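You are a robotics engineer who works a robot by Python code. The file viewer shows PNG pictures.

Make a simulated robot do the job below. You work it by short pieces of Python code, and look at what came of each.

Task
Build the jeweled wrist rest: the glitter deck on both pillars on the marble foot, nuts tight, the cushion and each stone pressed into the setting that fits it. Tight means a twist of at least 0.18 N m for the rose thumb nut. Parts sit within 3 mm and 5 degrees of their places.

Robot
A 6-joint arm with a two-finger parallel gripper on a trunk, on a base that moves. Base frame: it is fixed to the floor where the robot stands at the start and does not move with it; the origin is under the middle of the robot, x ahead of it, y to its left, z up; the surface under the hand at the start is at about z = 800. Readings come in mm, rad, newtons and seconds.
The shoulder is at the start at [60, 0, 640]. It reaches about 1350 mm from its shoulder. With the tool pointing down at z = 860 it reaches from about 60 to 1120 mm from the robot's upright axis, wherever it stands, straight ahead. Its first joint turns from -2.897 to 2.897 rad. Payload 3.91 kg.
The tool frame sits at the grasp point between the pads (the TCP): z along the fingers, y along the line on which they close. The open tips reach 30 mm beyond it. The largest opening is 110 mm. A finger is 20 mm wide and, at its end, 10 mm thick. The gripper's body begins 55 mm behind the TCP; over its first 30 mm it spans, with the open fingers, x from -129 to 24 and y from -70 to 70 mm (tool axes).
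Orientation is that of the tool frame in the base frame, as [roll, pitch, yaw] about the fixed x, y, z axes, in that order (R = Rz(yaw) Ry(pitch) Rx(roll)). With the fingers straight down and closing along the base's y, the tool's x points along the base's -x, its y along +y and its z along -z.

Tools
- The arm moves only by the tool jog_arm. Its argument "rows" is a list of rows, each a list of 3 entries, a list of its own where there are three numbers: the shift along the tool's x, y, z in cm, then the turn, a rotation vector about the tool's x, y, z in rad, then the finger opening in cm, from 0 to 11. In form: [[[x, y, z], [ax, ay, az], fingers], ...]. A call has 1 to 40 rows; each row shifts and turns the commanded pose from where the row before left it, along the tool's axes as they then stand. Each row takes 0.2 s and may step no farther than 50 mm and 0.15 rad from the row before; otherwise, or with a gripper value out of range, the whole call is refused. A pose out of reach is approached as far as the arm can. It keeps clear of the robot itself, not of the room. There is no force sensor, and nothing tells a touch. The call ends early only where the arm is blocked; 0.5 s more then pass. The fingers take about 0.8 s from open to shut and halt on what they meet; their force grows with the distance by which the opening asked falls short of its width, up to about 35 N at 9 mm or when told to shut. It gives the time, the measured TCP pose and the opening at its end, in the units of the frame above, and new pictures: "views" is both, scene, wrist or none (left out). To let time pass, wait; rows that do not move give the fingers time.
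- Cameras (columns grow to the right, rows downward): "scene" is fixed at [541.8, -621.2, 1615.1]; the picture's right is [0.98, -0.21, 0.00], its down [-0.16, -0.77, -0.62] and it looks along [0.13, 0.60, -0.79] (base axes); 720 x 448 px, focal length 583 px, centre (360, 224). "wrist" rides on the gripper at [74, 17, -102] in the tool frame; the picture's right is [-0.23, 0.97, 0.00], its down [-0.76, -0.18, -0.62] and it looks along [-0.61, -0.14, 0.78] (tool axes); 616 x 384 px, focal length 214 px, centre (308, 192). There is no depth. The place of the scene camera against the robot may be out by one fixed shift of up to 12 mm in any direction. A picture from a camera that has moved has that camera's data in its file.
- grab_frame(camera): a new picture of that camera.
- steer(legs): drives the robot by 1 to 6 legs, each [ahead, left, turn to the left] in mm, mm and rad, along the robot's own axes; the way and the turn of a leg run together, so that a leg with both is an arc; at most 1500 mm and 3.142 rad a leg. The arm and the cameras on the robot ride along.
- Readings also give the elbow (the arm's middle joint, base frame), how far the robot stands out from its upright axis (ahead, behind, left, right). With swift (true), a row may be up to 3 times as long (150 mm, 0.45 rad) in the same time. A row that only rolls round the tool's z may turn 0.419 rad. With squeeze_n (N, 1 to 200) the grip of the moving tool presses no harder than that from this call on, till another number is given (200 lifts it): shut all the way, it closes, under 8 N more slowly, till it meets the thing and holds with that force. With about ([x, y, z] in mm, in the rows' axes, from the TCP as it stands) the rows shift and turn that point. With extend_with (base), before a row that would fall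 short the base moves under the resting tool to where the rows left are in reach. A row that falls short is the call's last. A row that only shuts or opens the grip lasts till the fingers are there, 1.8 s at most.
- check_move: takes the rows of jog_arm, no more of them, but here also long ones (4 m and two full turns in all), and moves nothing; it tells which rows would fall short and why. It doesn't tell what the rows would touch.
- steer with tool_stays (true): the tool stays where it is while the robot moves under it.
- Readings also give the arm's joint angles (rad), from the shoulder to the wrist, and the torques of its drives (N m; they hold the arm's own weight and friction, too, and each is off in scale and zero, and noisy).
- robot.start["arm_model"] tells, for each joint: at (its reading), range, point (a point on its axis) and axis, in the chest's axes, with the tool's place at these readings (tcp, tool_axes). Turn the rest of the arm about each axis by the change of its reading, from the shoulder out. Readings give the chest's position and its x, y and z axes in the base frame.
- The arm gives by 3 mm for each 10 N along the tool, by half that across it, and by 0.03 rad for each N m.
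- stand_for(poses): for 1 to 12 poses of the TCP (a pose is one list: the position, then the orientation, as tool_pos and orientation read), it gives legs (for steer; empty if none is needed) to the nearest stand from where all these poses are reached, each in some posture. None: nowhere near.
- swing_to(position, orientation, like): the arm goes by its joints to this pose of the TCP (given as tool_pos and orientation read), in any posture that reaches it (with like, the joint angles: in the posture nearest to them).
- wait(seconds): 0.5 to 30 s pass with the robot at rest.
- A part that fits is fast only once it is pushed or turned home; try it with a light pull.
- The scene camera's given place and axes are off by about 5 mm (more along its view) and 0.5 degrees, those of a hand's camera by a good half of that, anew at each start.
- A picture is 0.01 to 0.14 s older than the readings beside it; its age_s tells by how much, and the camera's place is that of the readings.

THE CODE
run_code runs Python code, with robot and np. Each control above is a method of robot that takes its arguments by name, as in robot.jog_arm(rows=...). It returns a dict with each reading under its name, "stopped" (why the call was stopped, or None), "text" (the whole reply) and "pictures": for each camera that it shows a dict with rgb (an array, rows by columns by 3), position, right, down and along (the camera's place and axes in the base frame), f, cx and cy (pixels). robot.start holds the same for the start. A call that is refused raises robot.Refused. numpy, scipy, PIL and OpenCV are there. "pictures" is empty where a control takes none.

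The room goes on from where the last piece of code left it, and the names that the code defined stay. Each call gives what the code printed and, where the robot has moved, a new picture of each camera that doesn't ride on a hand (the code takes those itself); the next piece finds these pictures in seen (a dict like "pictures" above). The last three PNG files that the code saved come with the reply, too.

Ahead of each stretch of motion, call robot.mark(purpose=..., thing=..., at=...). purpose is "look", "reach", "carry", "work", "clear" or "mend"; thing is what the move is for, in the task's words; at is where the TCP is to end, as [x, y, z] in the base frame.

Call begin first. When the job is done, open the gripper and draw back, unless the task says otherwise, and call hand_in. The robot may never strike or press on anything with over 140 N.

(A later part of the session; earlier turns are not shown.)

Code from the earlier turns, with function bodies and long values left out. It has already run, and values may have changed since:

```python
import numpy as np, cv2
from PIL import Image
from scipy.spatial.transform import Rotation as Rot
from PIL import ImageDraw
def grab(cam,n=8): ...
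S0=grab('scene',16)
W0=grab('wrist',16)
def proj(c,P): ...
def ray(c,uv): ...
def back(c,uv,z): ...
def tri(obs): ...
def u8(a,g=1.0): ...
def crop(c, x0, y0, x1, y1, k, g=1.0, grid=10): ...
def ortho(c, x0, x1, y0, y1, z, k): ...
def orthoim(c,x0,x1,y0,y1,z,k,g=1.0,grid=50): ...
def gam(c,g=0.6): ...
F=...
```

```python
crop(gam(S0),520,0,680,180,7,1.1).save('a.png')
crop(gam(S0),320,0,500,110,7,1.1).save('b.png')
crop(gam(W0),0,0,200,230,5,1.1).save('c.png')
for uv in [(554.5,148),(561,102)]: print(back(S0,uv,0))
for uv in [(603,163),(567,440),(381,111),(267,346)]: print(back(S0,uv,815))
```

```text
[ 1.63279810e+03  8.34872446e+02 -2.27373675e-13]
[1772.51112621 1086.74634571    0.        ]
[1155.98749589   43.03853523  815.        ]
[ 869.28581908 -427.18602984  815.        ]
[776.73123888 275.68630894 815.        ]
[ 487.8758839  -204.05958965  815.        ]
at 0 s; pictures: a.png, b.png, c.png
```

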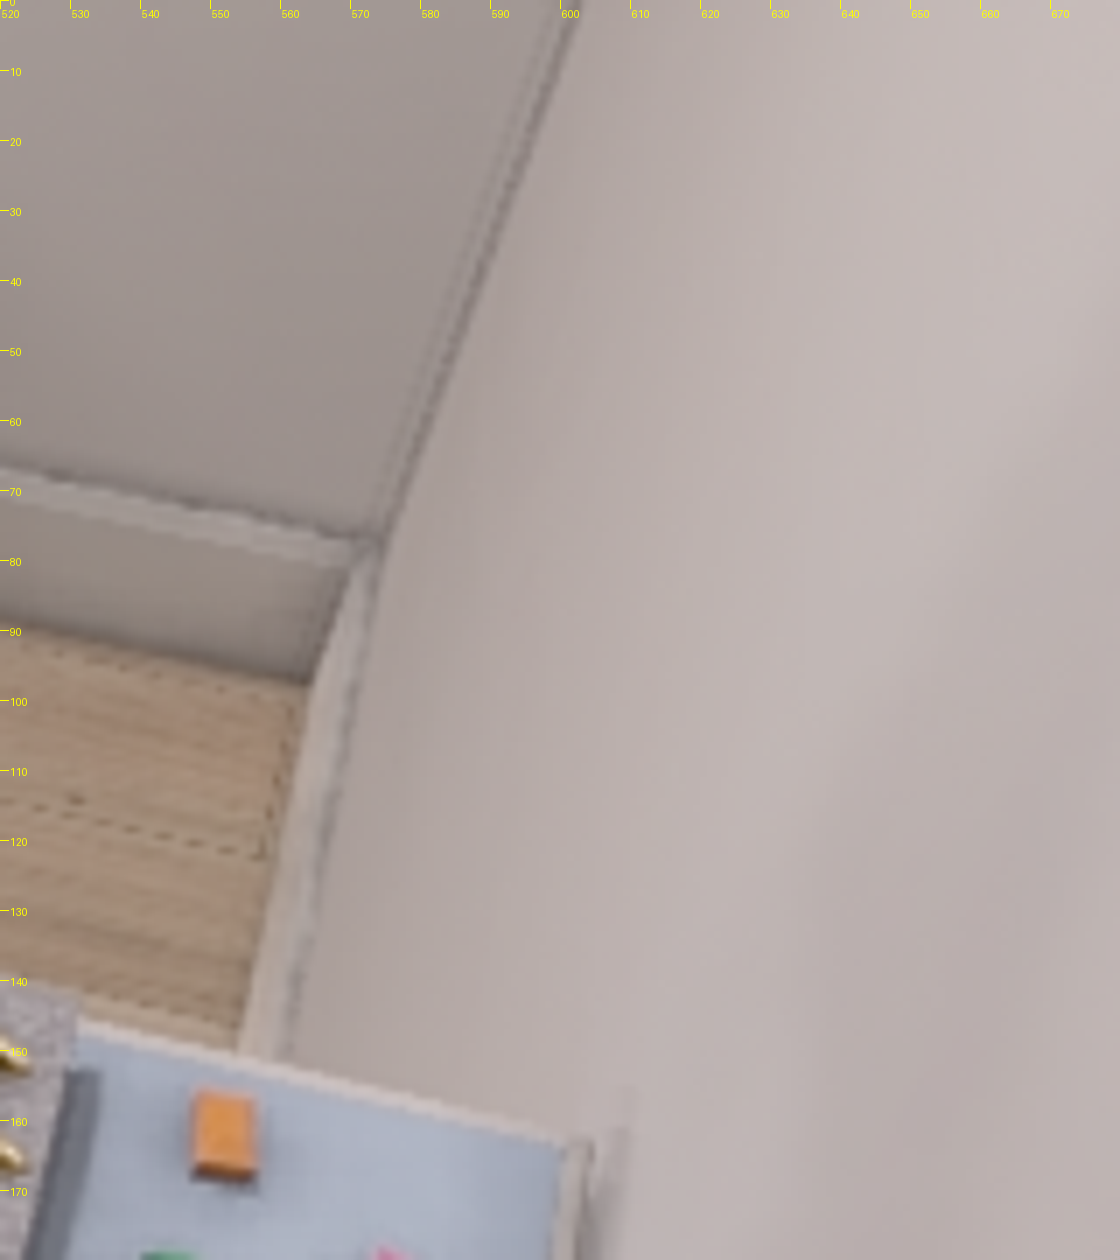

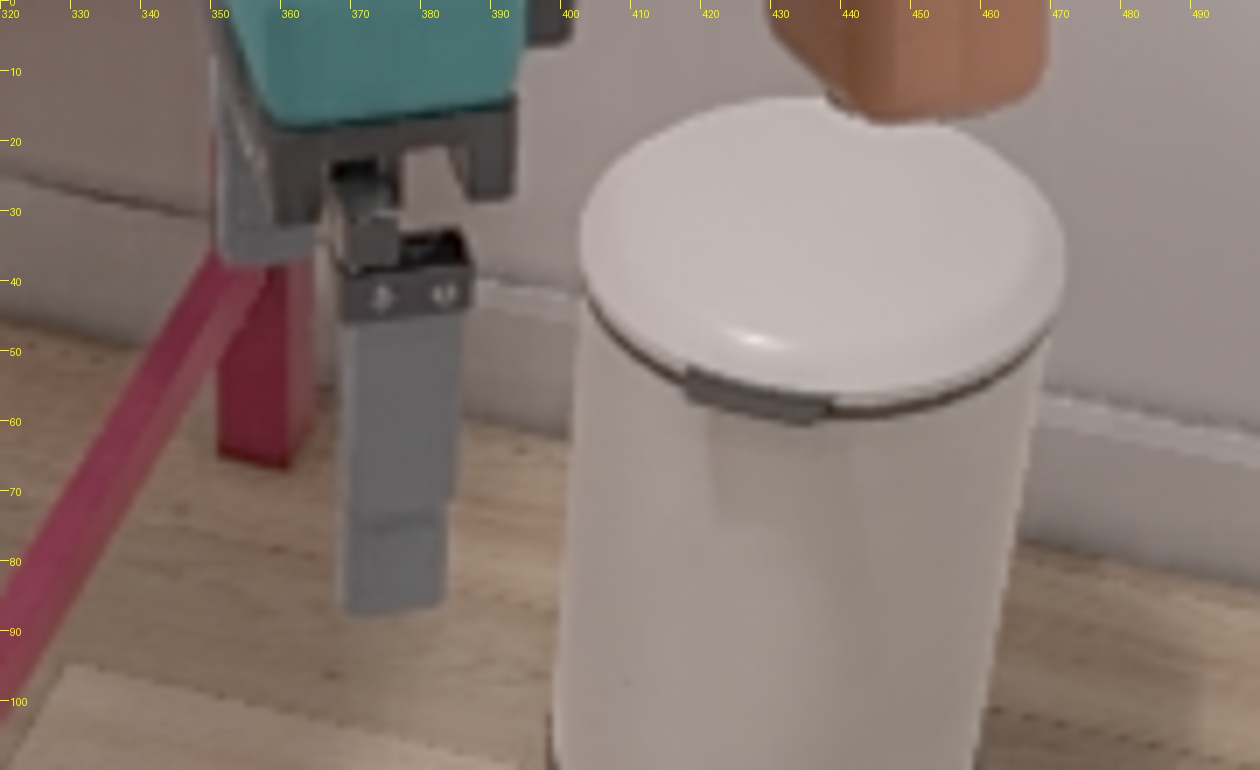

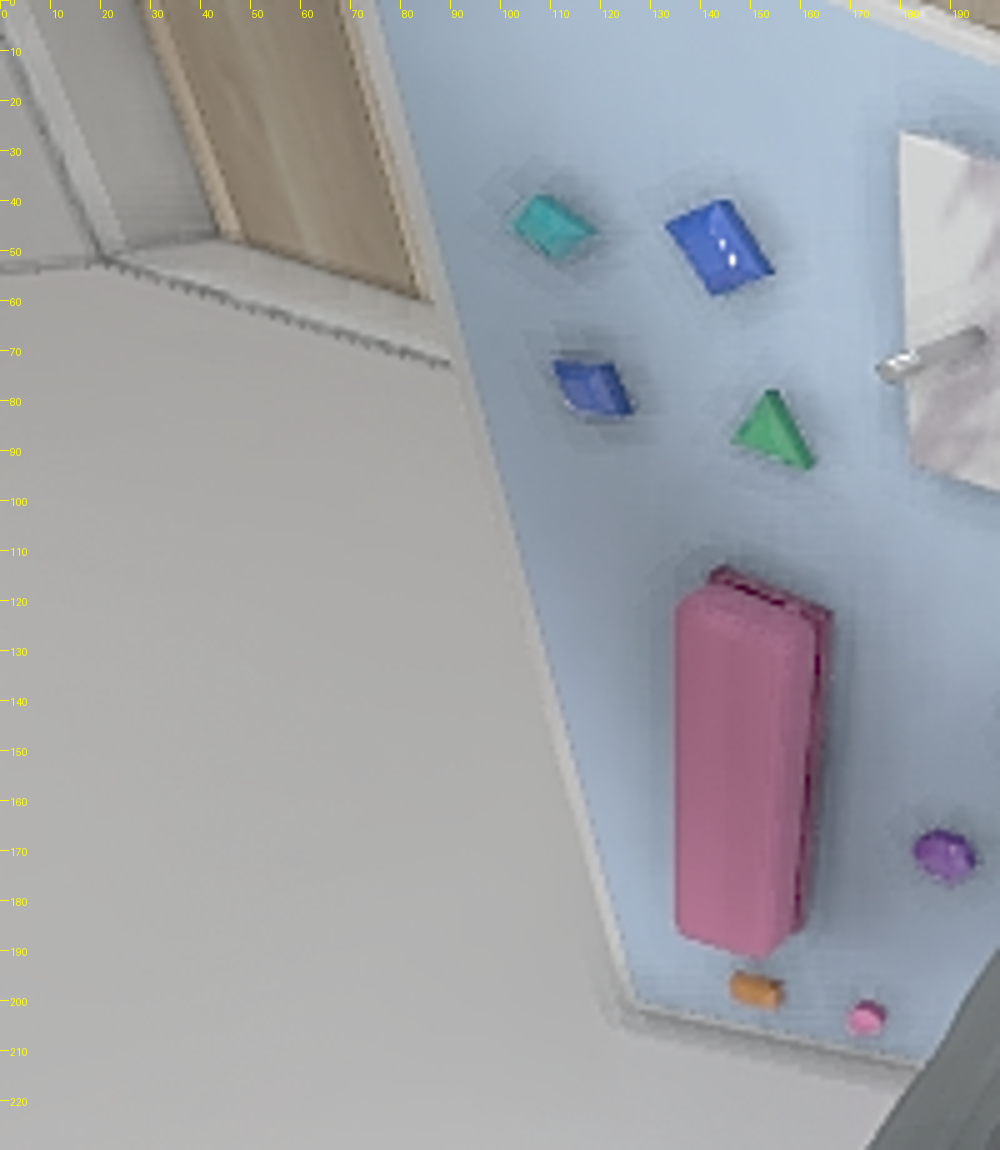

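```python
import pickle,time
from scipy.spatial.transform import Slerp
D0=np.diag([-1.,1,-1])
def Rz(a): return Rot.from_euler('z',a,degrees=True).as_matrix()
def Rt(psi,tilt=0.,roll=0.):
    # psi: azimuth of tool -x; tilt about tool y; roll about tool x
    return Rz(psi)@D0@Rot.from_euler('y',tilt,degrees=True).as_matrix()@Rot.from_euler('x',roll,degrees=True).as_matrix()
class St: pass
st=St()
def upd(r):
    st.p=np.array(r['tool_pos'],float);st.R=Rot.from_euler('xyz',r['orientation']).as_matrix();st.w=r['grip_width'];st.q=np.array(r['joint angles']);st.tau=np.array(r['joint torques']);st.r=r
upd(robot.start);st.g=110.
st.cp=st.p.copy();st.cR=st.R.copy()
def psi_of(R): return np.degrees(np.arctan2(R[1,1],R[0,1]))-90
def show(): 
    print('t=%.1f'%st.r['t'],'p',st.p.round(2),'psi %.2f'%psi_of(st.R),'z-axis',st.R[:,2].round(4),'w',st.w,'cmd-p',(st.cp-st.p).round(2),'dR',np.degrees(Rot.from_matrix(st.cR@st.R.T).as_rotvec()).round(2),'q',st.q.round(2),'tau',st.tau.round(1),'stop',st.r['stopped'])
def path(wps,v=45.,wv=0.135,blend=40.,start=None,ease=True):
    # wps: list of (p,R,g); returns sampled poses (smooth corners, eased ends)
    p0,R0,g0=start if start else (st.cp,st.cR,st.g)
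    P=[np.array(p0,float)];Rs=[R0];G=[g0]
    for p,R,g in wps:
        P.append(np.array(p,float));Rs.append(Rs[-1] if R is None else R);G.append(G[-1] if g is None else g)
    dense=[]
    for i in range(len(P)-1):
        rv=Rot.from_matrix(Rs[i].T@Rs[i+1]).as_rotvec()
        c=max(np.linalg.norm(P[i+1]-P[i])/v,np.linalg.norm(rv)/wv,1e-3)
        n=max(2,int(np.ceil(c*40)))
        for k in range(n):
            s=k/n;dense.append((P[i]+s*(P[i+1]-P[i]),Rs[i]@Rot.from_rotvec(s*rv).as_matrix(),G[i]+s*(G[i+1]-G[i])))
    dense.append((P[-1],Rs[-1],G[-1]))
    X=np.array([d[0] for d in dense]);N=len(X)
    h=int(40*blend/v)
    if h>0 and len(P)>2:
        Y=X.copy()
        for i in range(N):
            k=min(h,i,N-1-i);Y[i]=X[i-k:i+k+1].mean(0)
        X=Y
    T=(N-1)/40.
    n=int(np.ceil(T+(1.5 if ease else 0)-1e-6));n=max(n,1)
    if ease and n>1:
        w=np.ones(n);w[0]=.5;w[-1]=.35
        if n>3:w[-2]=.7
    else:w=np.ones(n)
    s=np.cumsum(w)/w.sum()
    out=[]
    for x in s:
        f=x*(N-1);i=min(int(f),N-2);a=f-i
        Ra=dense[i][1]@Rot.from_rotvec(a*Rot.from_matrix(dense[i][1].T@dense[i+1][1]).as_rotvec()).as_matrix()
        out.append((X[i]*(1-a)+X[i+1]*a,Ra,dense[i][2]*(1-a)+dense[i+1][2]*a))
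    return out
def torows(poses,start=None):
    p,R=start if start else (st.cp,st.cR);rows=[]
    for q,Q,g in poses:
        rows.append([[float(x) for x in R.T@(q-p)/10],[float(x) for x in Rot.from_matrix(R.T@Q).as_rotvec()],float(np.clip(g/10,0,11))]);p,R=q,Q
    return rows
def run(poses,quiet=False,**kw):
    for i in range(0,len(poses),40):
        ch=poses[i:i+40]
        r=robot.jog_arm(rows=torows(ch),**kw);upd(r)
        st.cp,st.cR,st.g=ch[-1][0].copy(),ch[-1][1].copy(),ch[-1][2]
        if r['stopped']:
            print('STOPPED',r['text']);break
    if not quiet: show()
    return r
def go(wps,v=45.,wv=0.135,blend=40.,ease=True,quiet=False,**kw): return run(path(wps,v,wv,blend,ease=ease),quiet=quiet,**kw)
def chk(poses): 
    r=robot.check_move(rows=torows(poses));print(r['text'][:600]);return r
V={}
def view(name,n=10):
    c=grab('wrist',n);c['p']=st.p.copy();c['R']=st.R.copy();c['w']=st.w;V[name]=c;return c
W0['p']=st.p.copy();W0['R']=st.R.copy();V['w0']=W0
NW=np.array([np.cos(np.radians(-31.2)),np.sin(np.radians(-31.2)),0]);TW=np.array([-NW[1],NW[0],0])
print(back(S0,(527.5,275),850),back(S0,(564,192.5),850))
chk(path([((800,-65,1030),Rt(30),85),((890,-190,940),Rt(59),60)]))
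robot.mark(purpose='reach',thing='pillar',at=[897,-190,865])
go([((795,-62,1025),Rt(32),85)])
print(st.r['text'])
c=view('w1');print({k:v for k,v in c.items() if k!='rgb'})
Image.fromarray(u8(c['rgb'],1.2)).resize((616*2,384*2),Image.BICUBIC).save('a.png')
```

```text
[ 901.99124145 -185.91277764  850.        ] [1029.7146085   -37.85795676  850.        ]
every row is in reach
t=2.9 p [ 793.5  -61.5 1025.9] psi 32.12 z-axis [ 0.0041 -0.0028 -1.    ] w 85.2 cmd-p [ 1.5 -0.5 -0.9] dR [ 0.16  0.24 -0.12] q [ 0.08  0.23  0.    1.37 -0.    1.53 -0.65] tau [ -1.1 -42.1  -1.1 -19.6  -0.3   0.1   0.1] stop None
t: 2.9
tool_pos: [793.5, -61.5, 1025.9]
orientation: [-3.137, 0.002, -2.581]
grip_width: 85.2
joint angles: [0.084, 0.234, 0.0, 1.368, -0.002, 1.532, -0.646]
joint torques: [-1.12, -42.07, -1.12, -19.62, -0.28, 0.07, 0.08]
elbow: [240.8, -12.8, 1207.0]
joints allow a turn about the tool's z of: [3.665, -2.269]
robot x, y, heading: [-1.4, 2.5, 0.0]
stands out: [935.0, 305.0, 305.0, 305.0]
chest position: [62.3, 0.1, 639.0]
chest axes: [[1.0, 0.0, -0.0041], [0.0, 1.0, 0.0003], [0.0041, -0.0003, 1.0]]
{'position': array([ 722.7,  -85.4, 1127.3]), 'right': array([-0.3255,  0.9455, -0.0033]), 'down': array([0.7375, 0.256 , 0.625 ]), 'along': array([ 0.5917,  0.2009, -0.7807]), 'f': 213.7, 'cx': 308.0, 'cy': 192.0, 'age_s': 0.042, 'sd': 2.5866141319274902, 'tool_pos': None, 'p': array([ 793.5,  -61.5, 1025.9]), 'R': array([[-0.84693846, -0.53167485,  0.00413571],
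       [-0.53168717,  0.8469361 , -0.00282632],
       [-0.002     , -0.00459263, -0.99998745]]), 'w': 85.2}
at 3 s; pictures: scene, a.png
```

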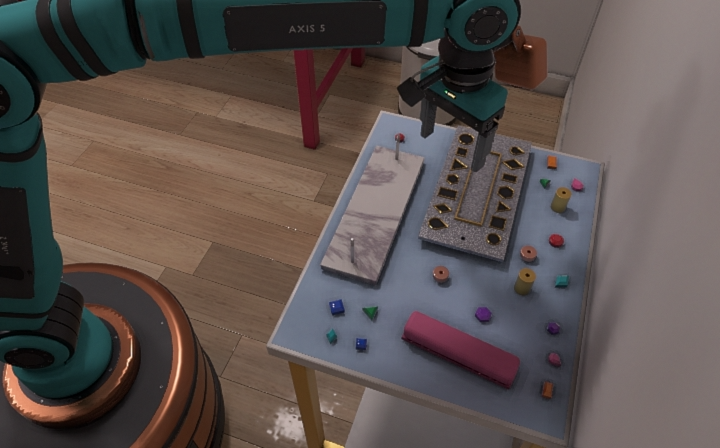

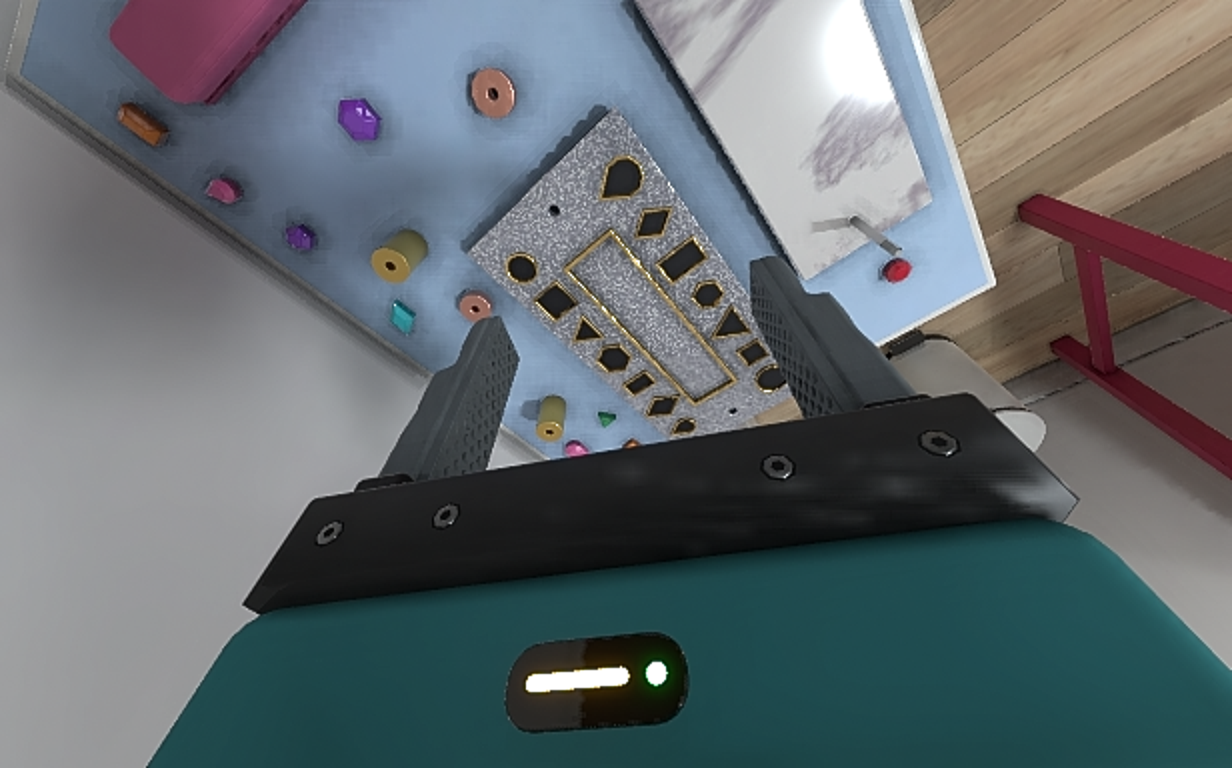

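```python
S1=grab('scene',6);S1['p']=st.p.copy();S1['R']=st.R.copy()
im=crop(gam(S1),380,0,570,180,7,1.1);d=ImageDraw.Draw(im)
def box(d,c,p,R,lo,hi,x0,y0,k,col):
    import itertools
    C=np.array(list(itertools.product(*zip(lo,hi))),float);U=(proj(c,p+C@R.T)-[x0,y0])*k
    for i in range(8):
        for j in range(i):
            if bin(i^j).count('1')==1:d.line([tuple(U[i]),tuple(U[j])],fill=col)
box(d,S1,st.p,st.R,(-129,-70,-85),(24,70,-55),380,0,7,'yellow')
box(d,S1,st.p,st.R,(-10,42.6,-30),(10,52.6,30),380,0,7,'red');box(d,S1,st.p,st.R,(-10,-52.6,-30),(10,-42.6,30),380,0,7,'red')
box(d,S1,st.p,st.R,(72,15,-104),(76,19,-100),380,0,7,'lime')
im.save('a.png')
crop(gam(V['w1']),170,20,420,240,6,1.1).save('b.png')
```

```text
at 3 s; pictures: a.png, b.png
```

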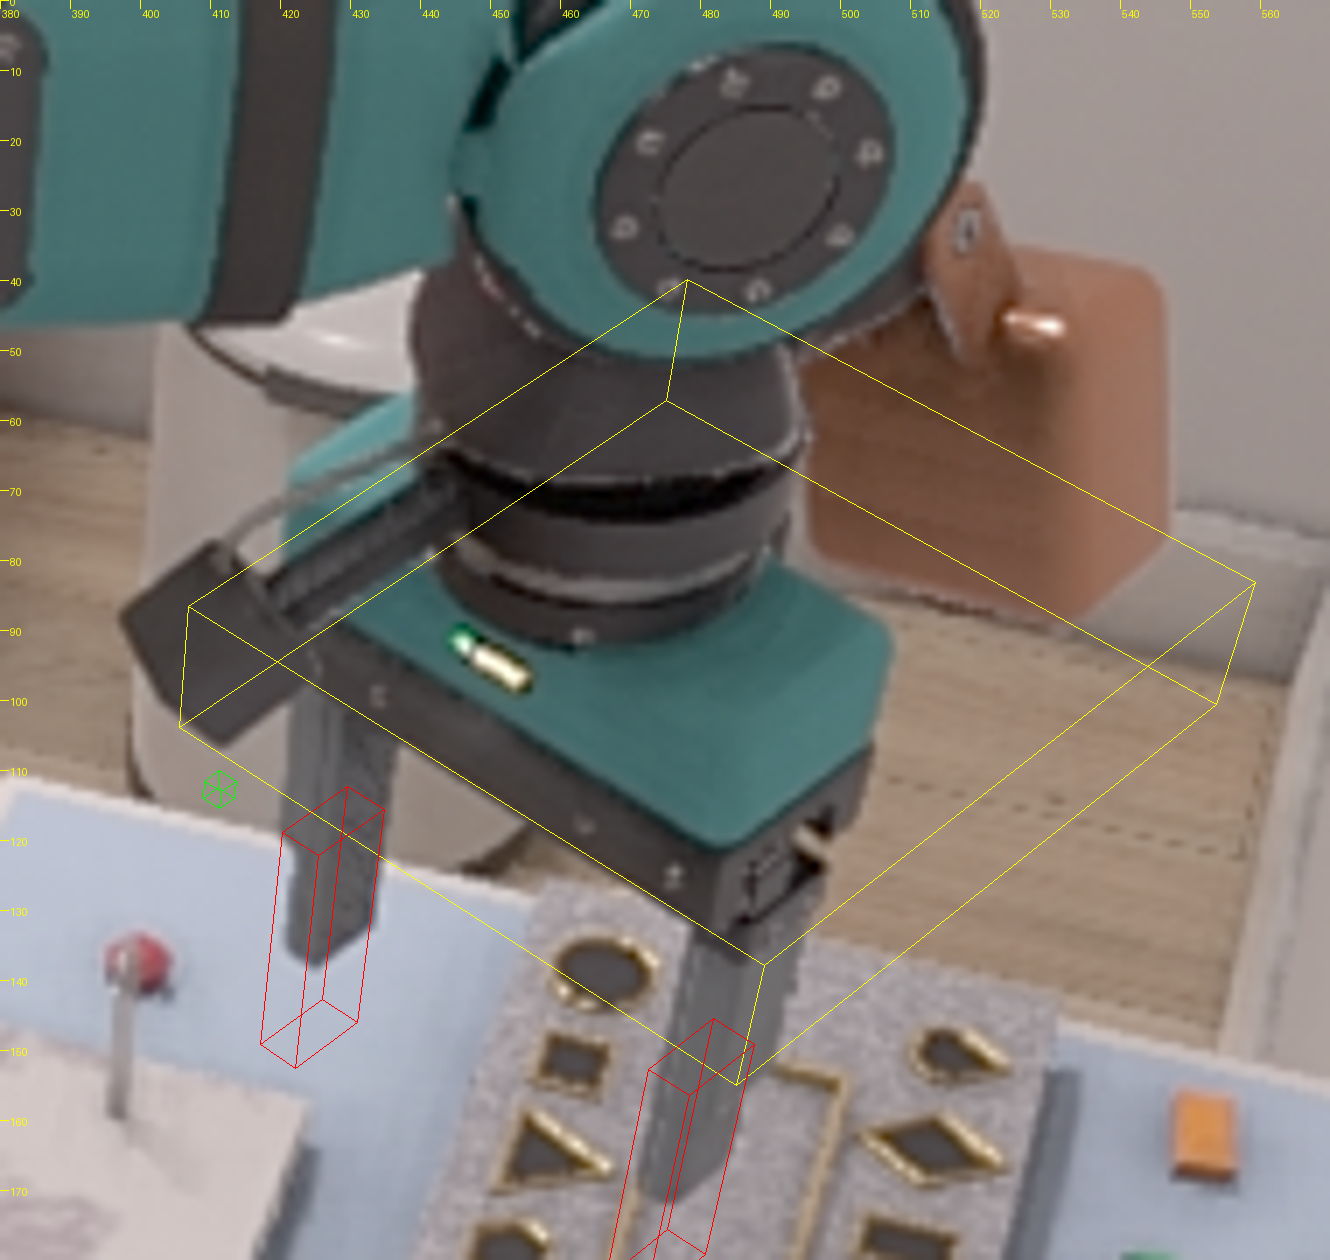

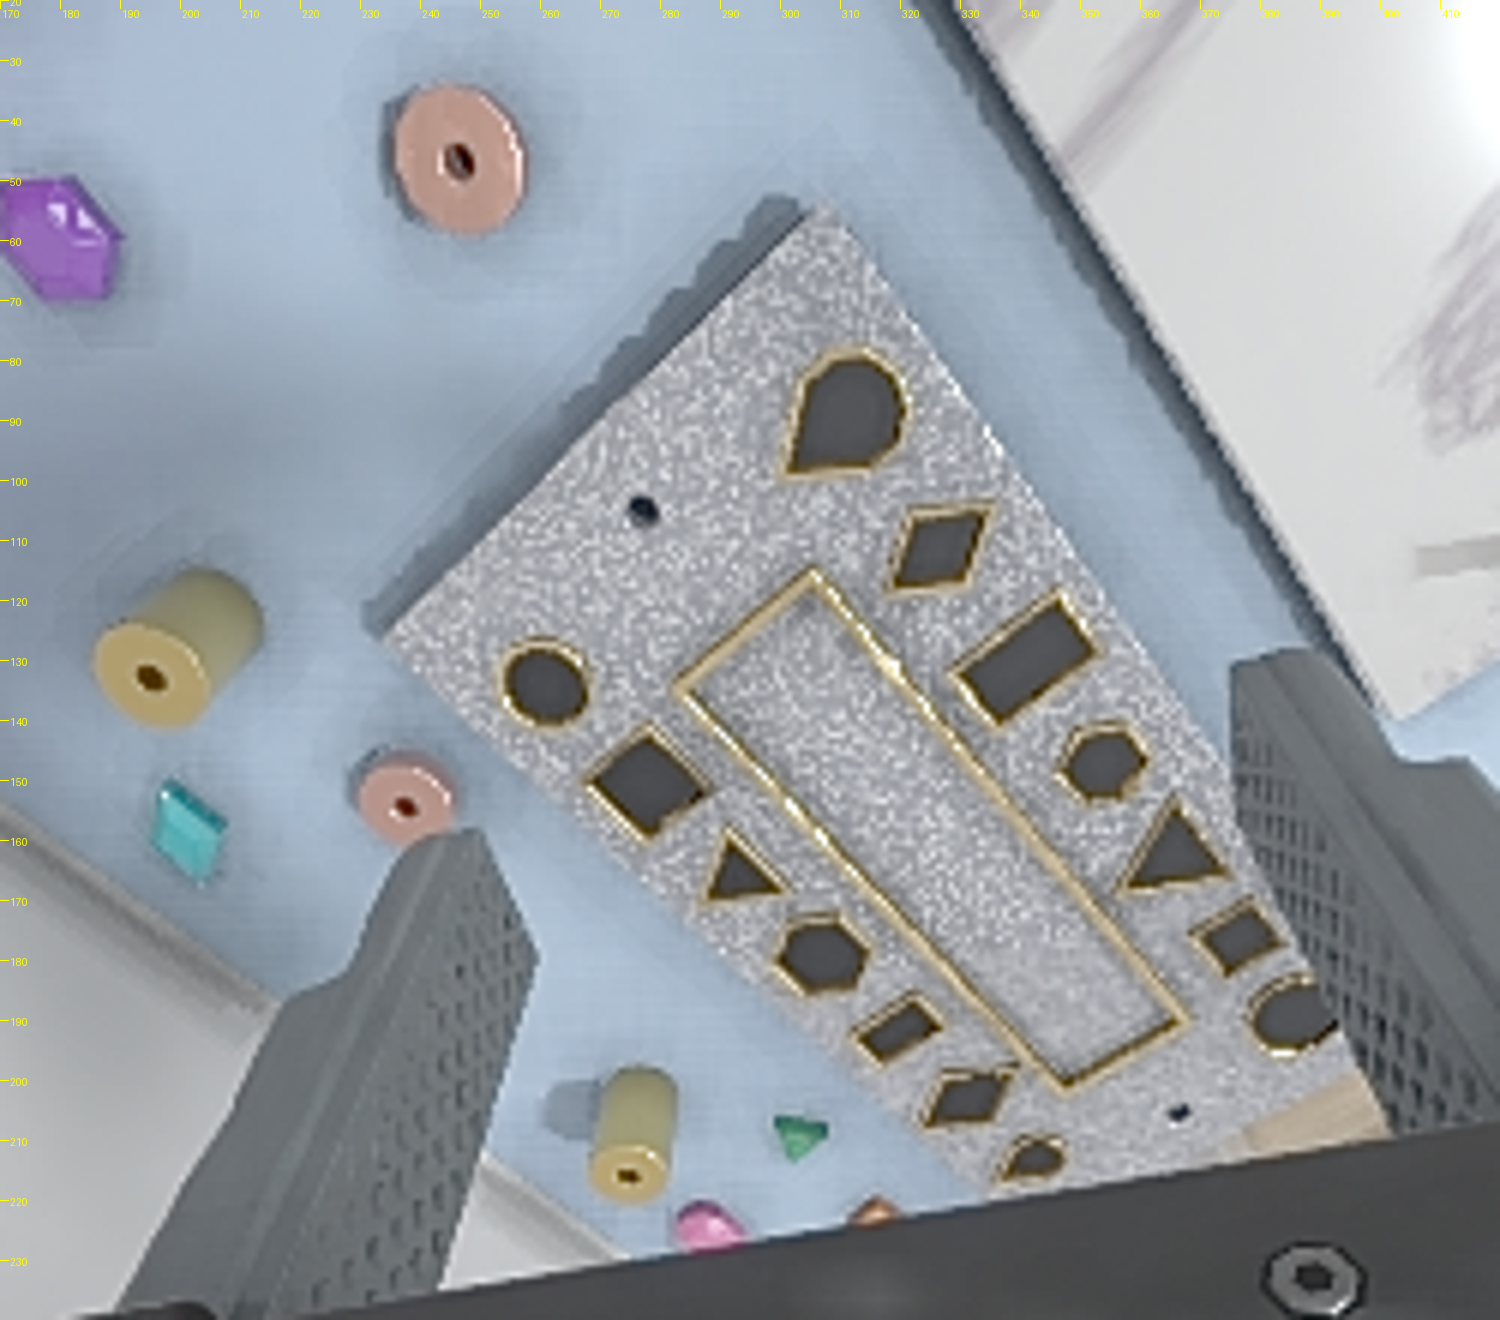

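```python
W1=V['w1']
F1={'hN':(277.1,105.0),'hF':(366.5,205.2),'nut1':(246.5,46.5),'nut2':(237.7,154.3),'dNL':(307,53.3),'rimNL':(305.5,115.2),'rimNR':(282.7,134.6),'rimFL':(367.8,190.2),'rimFR':(347.6,201.6),'fFR':(402.5,140.5)}
for k,b in F1.items():
    P,e=tri([(W0,np.array(F[k][1])),(W1,np.array(b))]);print(k,P.round(1),e)
for z in (840,850,860):print(back(W1,(195.2,132.9),z))
```

```text
hN [822.8 -97.3 821. ] [array([0.03, 0.03]), array([-0.02, -0.11])]
hF [948.9 110.6 821.6] [array([-0.05, -0.21]), array([-0.04,  0.23])]
nut1 [ 770.4 -149.3  813.6] [array([-0.04, -0.04]), array([0.02, 0.04])]
nut2 [ 923.7 -140.2  813.2] [array([-0.04, -0.08]), array([-0.  ,  0.09])]
dNL [752.5 -77.6 817. ] [array([0.08, 0.06]), array([-0.03, -0.24])]
rimNL [822.7 -55.8 824.2] [array([-0.1 , -0.15]), array([0.01, 0.23])]
rimNR [861.4 -78.6 825.1] [array([-0.24, -0.39]), array([0.03, 0.63])]
rimFL [912.7  92.7 824.8] [array([0.02, 0.01]), array([-0.01, -0.06])]
rimFR [949.1  70.1 824.9] [array([0.03, 0.05]), array([-0.01, -0.11])]
fFR [814.  102.5 813.1] [array([-0.07, -0.16]), array([-0.03,  0.17])]
[ 891.59954596 -196.7737243   840.        ]
[ 885.7206895  -192.89715889  850.        ]
[ 879.84183305 -189.02059348  860.        ]
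at 3 s; pictures: none, as the robot has not moved
```

```python
go([((891,-196,925),Rt(59),55)])
c=view('w2')
Image.fromarray(u8(c['rgb'],1.2)).resize((616*2,384*2),Image.BICUBIC).save('a.png')
crop(gam(c),230,60,500,240,5,1.1).save('b.png')
```

```text
t=4.9 p [ 890.5 -196.9  926.6] psi 59.05 z-axis [-0.0017  0.0022 -1.    ] w 54.4 cmd-p [ 0.5  0.9 -1.6] dR [-0.13 -0.1  -0.05] q [ 0.23  0.45  0.    1.23  0.    1.46 -1.26] tau [ -1.2 -55.7  -0.6 -20.7  -0.4  -0.    0.2] stop None
at 5 s; pictures: scene, a.png, b.png
```

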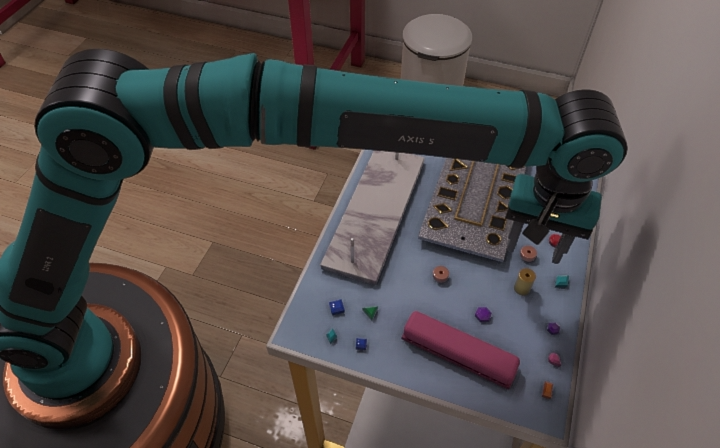

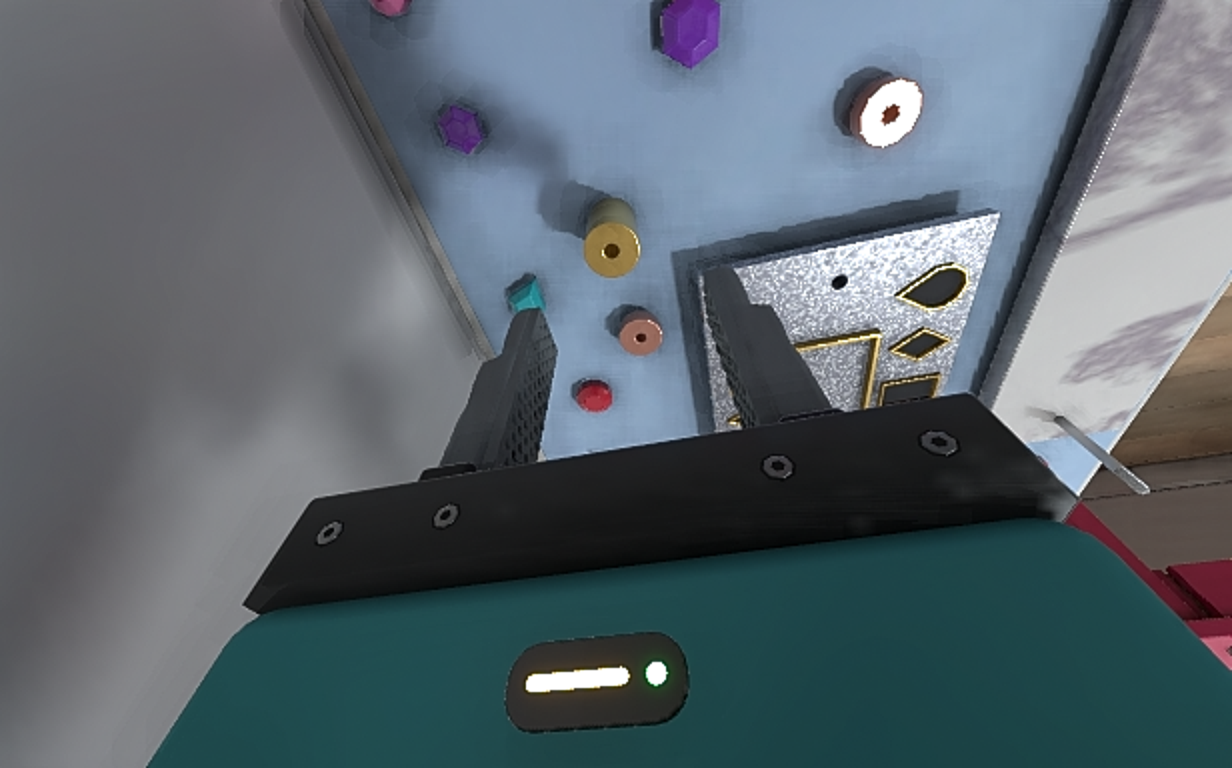

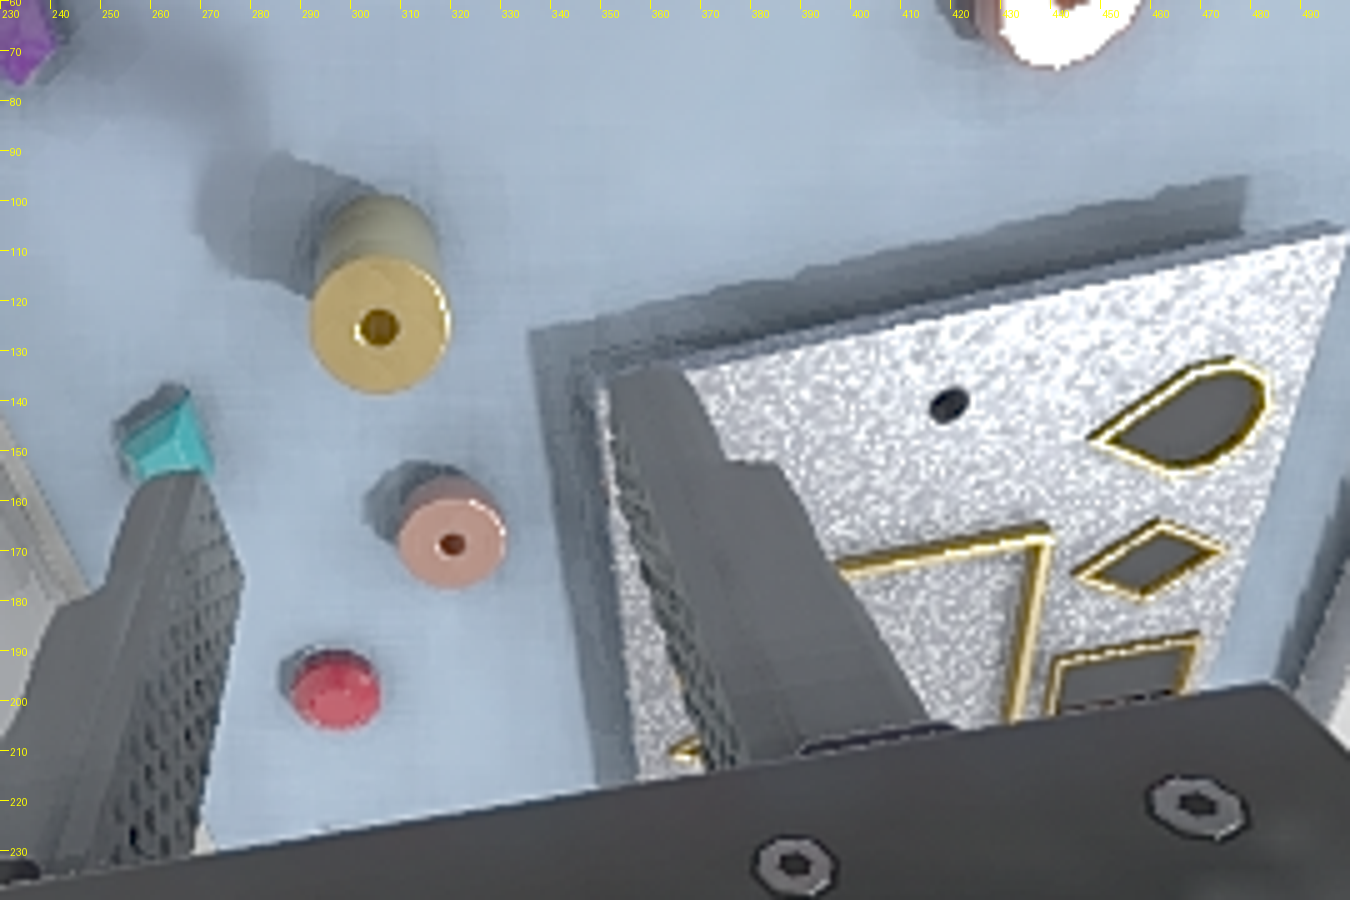

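```python
from scipy import ndimage as ndi
from scipy.optimize import least_squares
V['s0']=S0
# nominal hand-eye
def he_of(c): 
    A=np.stack([c['right'],c['down'],c['along']],1);return c['R'].T@(c['position']-c['p']),c['R'].T@A
for k in ('w0','w1','w2'): print(he_of(V[k])[0].round(2),he_of(V[k])[1].round(4).tolist())
HEp=np.mean([he_of(V[k])[0] for k in ('w0','w1','w2')],0);HER=Rot.from_matrix([he_of(V[k])[1] for k in ('w0','w1','w2')]).mean().as_matrix()
SCp=S0['position'].copy();SCR=Rot.from_matrix(np.stack([S0['right'],S0['down'],S0['along']],1)).as_matrix()
cal={'he':np.zeros(6),'sc':np.zeros(6),'dv':{},'fw':0.,'k1':0.}
def mk(pos,A,f,cx,cy,rgb=None): return {'position':pos,'right':A[:,0],'down':A[:,1],'along':A[:,2],'f':f,'cx':cx,'cy':cy,'rgb':rgb}
def cam(name,cal_=None):
    K=cal_ or cal;c=V[name]
    if name[0]=='s':
        return mk(SCp+K['sc'][:3],Rot.from_rotvec(K['sc'][3:]).as_matrix()@SCR,c['f'],c['cx'],c['cy'],c['rgb'])
    dv=K['dv'].get(name,np.zeros(6))
    R=Rot.from_rotvec(dv[3:]).as_matrix()@c['R'];p=c['p']+dv[:3]
    q=mk(p+R@(HEp+K['he'][:3]),R@Rot.from_rotvec(K['he'][3:]).as_matrix()@HER,c['f']*(1+K['fw']),c['cx'],c['cy'],c['rgb']);q['p']=p;q['R']=R
    return q
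def blob(c,P,r,k=6,ch=None,it=2):
    P=np.array(P,float)
    for _ in range(it):
        o=ortho(c,P[0]-r,P[0]+r,P[1]-r,P[1]+r,P[2],k);g=o.mean(2) if ch is None else o[...,ch]
        n=g.shape[0];yy,xx=np.mgrid[:g.shape[0],:g.shape[1]];rr=np.hypot(xx+.5-r*k,yy+.5-r*k)/k
        bg=np.median(g[(rr>.8*r)&(rr<r)]);lo=np.percentile(g[rr<.7*r],4)
        m=(g<(bg+lo)/2)&(rr<r);L,nl=ndi.label(m)
        sz=[(L==i+1).sum()/(1+rr[L==i+1].mean()/r*2) for i in range(nl)];m=ndi.binary_fill_holes(L==1+np.argmax(sz))
        cy,cx=ndi.center_of_mass(m);P=np.array([P[0]-r+(cx+.5)/k,P[1]+r-(cy+.5)/k,P[2]])
    return proj(c,P),P,2*np.sqrt(m.sum()/np.pi)/k
OBS={}
def addblob(v,n,uv,z,r=7,**kw):
    c=cam(v);u,P,d=blob(c,back(c,uv,z),r,**kw);OBS[(v,n)]=(u,0.2);print(v,n,u.round(2),P.round(1),'d %.1f'%d)
Z={'hN':821,'hF':821,'nut1':813,'nut2':813,'p1':840,'p2':840}
for n in ('hN','hF','nut1','nut2'):
    addblob('s0',n,F[n][0],Z[n],ch=1);addblob('w0',n,F[n][1],Z[n],ch=1);addblob('w1',n,F1[n],Z[n],ch=1)
addblob('s0','p1',(527.5,275),840,ch=1);addblob('s0','p2',(564,192.5),840,ch=1)
addblob('w1','p1',(195.2,132.9),840,ch=1);addblob('w1','p2',(274.7,215.8),840,ch=1)
addblob('w2','p1',(306,125.4),840,ch=1);addblob('w2','nut2',(320.5,168.8),813,ch=1);addblob('w2','nut1',(445.3,57.3),813,ch=1);addblob('w2','hN',(419.9,141),821,ch=1)
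# settings
SET0={'roundL':(466.3,139),'sqS':(462,152),'triL':(457,165),'hexS':(452.8,179),'rectL':(447.6,193.5),'rhS':(443,208.3),'dropL':(436.3,223.5),'dropS':(516,150.7),'rhL':(513,164.3),'rectS':(509.3,178),'hexL':(505.7,192.2),'triS':(502,207.3),'sqL':(497.7,222.9),'roundS':(493.7,238.7)}
SETw0={'roundL':(354,177),'sqS':(338.8,173),'triL':(323,168.5),'hexS':(306.7,164),'rectL':(290.2,159.2),'rhS':(272.8,154.4),'dropL':(255.2,149),'dropS':(337,207.7),'rhL':(323,204.7),'rectS':(308.6,201.4),'hexL':(294.2,198),'triS':(279.3,194.3),'sqL':(264,190.2)}
SETw1={'sqS':(376.3,176),'triL':(365.3,162.8),'hexS':(353.8,146.8),'rectL':(340.8,130.3),'rhS':(326.5,111),'dropL':(311,89),'dropS':(342,213),'rhL':(331.3,202.8),'rectS':(319.6,191.4),'hexL':(307,179.2),'triS':(293,166),'sqL':(278,150.4),'roundS':(261,133.8)}
for v,D in (('s0',SET0),('w0',SETw0),('w1',SETw1),('w2',{'dropL':(468,143.5),'rhS':(459.5,171.6)})):
    for n,uv in D.items(): addblob(v,n,uv,823,r=19,ch=0);OBS[(v,n)]=(OBS[(v,n)][0],0.35)
```

```text
[  73.41   17.02 -102.16] [[-0.2279, -0.7636, -0.6041], [0.9737, -0.1782, -0.142], [0.0008, -0.6206, 0.7841]]
[  72.47   16.94 -101.62] [[-0.227, -0.762, -0.6064], [0.9739, -0.1782, -0.1409], [-0.0007, -0.6227, 0.7826]]
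[  72.83   16.7  -103.53] [[-0.2281, -0.7643, -0.6032], [0.9737, -0.1791, -0.1411], [-0.0001, -0.6194, 0.7851]]
s0 hN [463.04 238.45] [836.7 -77.  821. ] d 6.8
w0 hN [244.73 166.78] [824.3 -97.1 821. ] d 7.3
w1 hN [277.22 105.32] [822.6 -97.8 821. ] d 7.2
s0 hF [492.18 140.77] [967.4 138.7 821. ] d 6.6
w0 hF [350.42 194.77] [951.4 111.4 821. ] d 6.6
w1 hF [366.6  205.52] [948.7 110.5 821. ] d 6.8
s0 nut1 [441.24 272.5 ] [ 782.6 -130.8  813. ] d 5.8
w0 nut1 [210.94 148.16] [ 772.  -149.4  813. ] d 5.3
w1 nut1 [246.65  46.99] [ 770.1 -150.1  813. ] d 5.8
s0 nut2 [529.05 251.77] [ 939.8 -121.5  813. ] d 5.5
w0 nut2 [245.91 203.02] [ 925.7 -140.3  813. ] d 5.6
w1 nut2 [237.76 154.56] [ 923.4 -141.   813. ] d 5.5
s0 p1 [527.55 275.24] [ 906.6 -180.7  840. ] d 5.9
s0 p2 [563.97 192.72] [1035.8  -30.7  840. ] d 5.8
w1 p1 [195.25 133.11] [ 891.4 -197.7  840. ] d 6.2
w1 p2 [274.83 216.06] [1015.7  -52.6  840. ] d 5.9
w2 p1 [306.   125.59] [ 890.5 -199.4  840. ] d 6.7
w2 nut2 [320.57 168.94] [ 922.4 -142.3  813. ] d 5.8
w2 nut1 [445.35  57.27] [ 769.6 -151.4  813. ] d 7.1
w2 hN [419.79 141.09] [821.9 -99.4 821. ] d 8.0
s0 roundL [466.27 139.16] [918.3 151.6 823. ] d 26.3
s0 sqS [462.07 151.68] [899.5 120.3 823. ] d 18.6
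s0 triL [457.28 165.35] [879.3  87.6 823. ] d 19.8
s0 hexS [452.99 179.34] [860.6  55.2 823. ] d 19.8
s0 rectL [447.73 193.15] [841.   24.9 823. ] d 26.3
s0 rhS [443.04 208.55] [822.1  -8.  823. ] d 17.9
s0 dropL [436.73 223.85] [801.3 -38.8 823. ] d 23.9
s0 dropS [516.14 151.32] [1001.2   99.7  823. ] d 18.8
s0 rhL [513.32 164.19] [983.4  68.6 823. ] d 21.8
s0 rectS [509.77 178.02] [964.   36.6 823. ] d 20.2
s0 hexL [505.91 192.54] [944.3   4.4 823. ] d 25.5
s0 triS [501.68 207.8 ] [924.1 -27.9 823. ] d 17.0
s0 sqL [497.91 222.75] [905.7 -58.5 823. ] d 25.6
s0 roundS [493.64 239.06] [886.3 -90.4 823. ] d 21.0
w0 roundL [354.13 177.55] [903.2 124.3 823. ] d 25.2
w0 sqS [338.91 173.38] [884.8  93.6 823. ] d 18.2
w0 triL [323.15 169.05] [866.4  62.8 823. ] d 19.7
w0 hexS [306.94 164.37] [847.4  32.1 823. ] d 18.2
w0 rectL [290.24 159.6 ] [828.6   1.5 823. ] d 25.3
w0 rhS [272.85 154.84] [810.1 -29.6 823. ] d 17.1
w0 dropL [255.31 149.08] [790.  -59.1 823. ] d 22.6
w0 dropS [337.03 208.15] [984.4  74.9 823. ] d 17.8
w0 rhL [323.24 205.  ] [966.5  44.1 823. ] d 23.2
w0 rectS [308.94 201.56] [948.   13.1 823. ] d 18.4
w0 hexL [294.39 197.98] [929.4 -17.6 823. ] d 23.6
w0 triS [279.94 194.46] [911.5 -47.3 823. ] d 14.9
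w0 sqL [263.92 190.43] [891.8 -79.2 823. ] d 22.9
w1 sqS [376.86 176.81] [882.1  93.5 823. ] d 19.4
w1 triL [365.95 162.79] [863.4  62.2 823. ] d 20.9
w1 hexS [353.99 147.67] [845.2  31.4 823. ] d 19.3
w1 rectL [341.21 130.71] [826.5   1.  823. ] d 25.7
w1 rhS [326.56 111.81] [807.9 -30.  823. ] d 18.2
w1 dropL [311.26  89.8 ] [787.9 -59.9 823. ] d 23.6
w1 dropS [342.47 213.23] [981.2  74.2 823. ] d 18.0
w1 rhL [331.43 203.21] [963.9  43.2 823. ] d 23.3
w1 rectS [319.93 192.12] [945.8  12.8 823. ] d 19.5
w1 hexL [307.23 179.76] [927.3 -18.  823. ] d 24.7
w1 triS [293.25 166.25] [908.9 -48.9 823. ] d 16.0
w1 sqL [278.2  151.06] [889.7 -79.4 823. ] d 25.1
w1 roundS [261.1  134.64] [ 871.4 -110.4  823. ] d 20.0
w2 dropL [469.14 144.62] [786.8 -61.  823. ] d 23.7
w2 rhS [460.68 172.81] [806.4 -31.  823. ] d 17.8
at 5 s; pictures: none, as the robot has not moved
```

```python
def Aof(c): return Rot.from_matrix(np.stack([c['right'],c['down'],c['along']],1)).as_matrix()
def renom():
    global HEp,HER
    ks=[k for k in V if k[0]=='w']
    HEp=np.mean([he_of(V[k])[0] for k in ks],0);HER=Rot.from_matrix([V[k]['R'].T@Aof(V[k]) for k in ks]).mean().as_matrix()
    return np.std([he_of(V[k])[0] for k in ks],0),len(ks)
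def toolpose(c):
    R=Aof(c)@HER.T;return c['position']-R@HEp,R
HEp=np.array([73.5,17.,-102.2]);HER=D0.T@Aof(W0)
def cam(name,cal_=None):
    K=cal_ or cal;c=V[name]
    if name[0]=='s':
        return mk(SCp+K['sc'][:3],Rot.from_rotvec(K['sc'][3:]).as_matrix()@SCR,c['f'],c['cx'],c['cy'],c['rgb'])
    dv=K['dv'].get(name,np.zeros(6));p,R=toolpose(c)
    R=Rot.from_rotvec(dv[3:]).as_matrix()@R;p=p+dv[:3]
    q=mk(p+R@(HEp+K['he'][:3]),R@Rot.from_rotvec(K['he'][3:]).as_matrix()@HER,c['f']*(1+K['fw']),c['cx'],c['cy'],c['rgb']);q['p']=p;q['R']=R
    return q
PTS={}
def BA(sp=0.15,sr=0.0004,verbose=True,extra=None,sf=1e-4):
    names=sorted({n for v,n in OBS if sum(1 for vv,nn in OBS if nn==n)>=2});views=sorted({v for v,n in OBS if v[0]=='w'})
    P0=np.array([tri([(cam(v),OBS[(v,m)][0]) for v,m in OBS if m==n])[0] for n in names])
    byv={}
    for (v,n),(uv,s) in OBS.items():
        if n in names: byv.setdefault(v,[]).append((names.index(n),uv,s,n))
    def unpack(x):
        K={'he':x[:6],'sc':x[6:12],'fw':x[12],'dv':{v:x[13+6*i:19+6*i] for i,v in enumerate(views)}};return K,x[13+6*len(views):].reshape(-1,3)
    def res(x):
        K,P=unpack(x);r=[K['he'][:3]/3,K['he'][3:]/0.006,K['sc'][:3]/10,K['sc'][3:]/0.01,[K['fw']/sf]]
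        for v in views:r+=[K['dv'][v][:3]/sp,K['dv'][v][3:]/sr]
        for v,L in byv.items():
            e=((proj(cam(v,K),P[[l[0] for l in L]])-np.array([l[1] for l in L]))/np.array([l[2] for l in L])[:,None]).ravel()
            r.append(np.sign(e)*np.sqrt(8*(np.sqrt(1+e*e/4)-1)))
        if extra: r.append(extra(K,dict(zip(names,P))))
        return np.concatenate(r)
    x0=np.concatenate([cal['he'],cal['sc'],[cal['fw']],np.zeros(6*len(views)),P0.ravel()])
    s=least_squares(res,x0,x_scale='jac');K,P=unpack(s.x);cal.update(K);PTS.update(dict(zip(names,P)))
    sd=np.sqrt(np.diag(np.linalg.inv(s.jac.T@s.jac)))
    print('cost',round(s.cost*2,1),'dof',len(s.fun)-len(x0),'he',K['he'][:3].round(2),np.degrees(K['he'][3:]).round(2),'sd',sd[:3].round(2),np.degrees(sd[3:6]).round(2),'sc',K['sc'][:3].round(1),np.degrees(K['sc'][3:]).round(2),'fw',round(K['fw'],4))
    if verbose:
        for i,n in enumerate(names): print(n,P[i].round(2),' '.join('%s%s'%(v,(proj(cam(v),P[i])-OBS[(v,m)][0]).round(1)) for v,m in OBS if m==n))
def flat(K,P):
    S=[P[n][2] for n in SET0 if n in P]
    return np.concatenate([(np.array(S)-np.mean(S))/0.4,[(P['hN'][2]-P['hF'][2])/0.2,(P['nut1'][2]-P['nut2'][2])/0.2,(P['p1'][2]-P['p2'][2])/0.2]])
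BA(extra=flat)
```

```text
cost 38.0 dof 81 he [ 3.76  0.59 -0.73] [0.23 0.07 0.31] sd [1.76 1.7  2.88] [0.13 0.14 0.2 ] sc [-7.7 -7.3 -2.9] [-0.68  0.41 -0.09] fw -0.0
dropL [785.6  -62.25 821.18] s0[-0.2 -0.3] w0[-0.1 -0. ] w1[ 0.1 -0.2] w2[-0.3 -0.1]
dropS [981.6   71.62 820.91] s0[-0.2 -0.2] w0[-0.1  0. ] w1[-0.2  0.1]
hF [948.39 108.72 818.97] s0[0.1 0.2] w0[ 0. -0.] w1[ 0.2 -0. ]
hN [ 820.67 -100.65  818.92] s0[0.  0.1] w0[0.1 0.2] w1[-0. -0.] w2[0.1 0. ]
hexL [926.39 -21.04 820.95] s0[-0.  -0.2] w0[0.  0.1] w1[-0.1 -0.2]
hexS [843.93  29.21 820.93] s0[-0.  -0.2] w0[-0.1  0.1] w1[-0.  -0.1]
nut1 [ 767.36 -153.16  810.93] s0[0.  0.1] w0[0.1 0.1] w1[-0.1 -0.2] w2[0.  0.2]
nut2 [ 922.45 -144.82  810.91] s0[0. 0.] w0[0.1 0.1] w1[-0.1  0.1] w2[ 0.1 -0. ]
p1 [ 890.23 -202.15  837.12] s0[-0.1  0. ] w1[-0. -0.] w2[-0.   0.1]
p2 [1016.81  -55.85  837.12] s0[-0.  0.] w1[-0.  0.]
rectL [824.79  -1.16 821.07] s0[0.1 0.1] w0[0.1 0. ] w1[ 0.1 -0.1]
rectS [945.34   9.94 820.99] s0[-0.1 -0. ] w0[0.1 0.2] w1[-0.1 -0.1]
rhL [964.01  40.79 820.96] s0[-0.2  0.1] w0[-0.   0.2] w1[-0.   0.1]
rhS [805.8  -32.34 821.27] s0[-0.2 -0.3] w0[ 0. -0.] w1[ 0.1 -0.2] w2[-0.4 -0.1]
roundL [900.08 122.02 821.03] s0[-0.   0.1] w0[0. 0.]
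roundS [ 869.78 -113.65  820.98] s0[ 0.1 -0.1] w1[-0.  -0.1]
sqL [888.46 -82.66 821.  ] s0[-0.1 -0.1] w0[0.2 0.1] w1[-0.1 -0. ]
sqS [881.47  91.48 821.08] s0[-0.1  0.2] w0[ 0.1 -0. ] w1[-0.1  0.1]
triL [862.39  60.23 821.03] s0[ 0.1 -0.1] w0[-0.1 -0.2] w1[0. 0.]
triS [907.55 -51.77 820.87] s0[ 0.3 -0.6] w0[-0.4 -0.1] w1[ 0.1 -0.2]
at 5 s; pictures: none, as the robot has not moved
```

```python
def toolcam(name,K=None):
    K=K or cal;c=V[name]
    return mk(HEp+K['he'][:3],Rot.from_rotvec(K['he'][3:]).as_matrix()@HER,c['f']*(1+K['fw']),c['cx'],c['cy'],c['rgb'])
W0['w']=110.3
ims=[]
for v,(l,r) in {'w0':((205,150),(385,115)),'w1':((225,150),(365,115)),'w2':((245,145),(340,120))}.items():
    row=[]
    for s,(x0,y0) in ((-1,l),(1,r)):
        im=crop(gam(V[v],0.5),x0,y0,x0+45,y0+55,10,1.2,grid=5);d=ImageDraw.Draw(im);w=V[v]['w']/2
        for P in [(10,s*w,30),(-10,s*w,30),(10,s*(w+10),30)]:
            u=(proj(toolcam(v),P)-[x0,y0])*10;d.ellipse([u[0]-2,u[1]-2,u[0]+2,u[1]+2],fill='red')
        row.append(np.array(im))
    ims.append(np.concatenate(row,0))
Image.fromarray(np.concatenate(ims,1)).save('a.png')
```

```text
at 5 s; pictures: a.png
```

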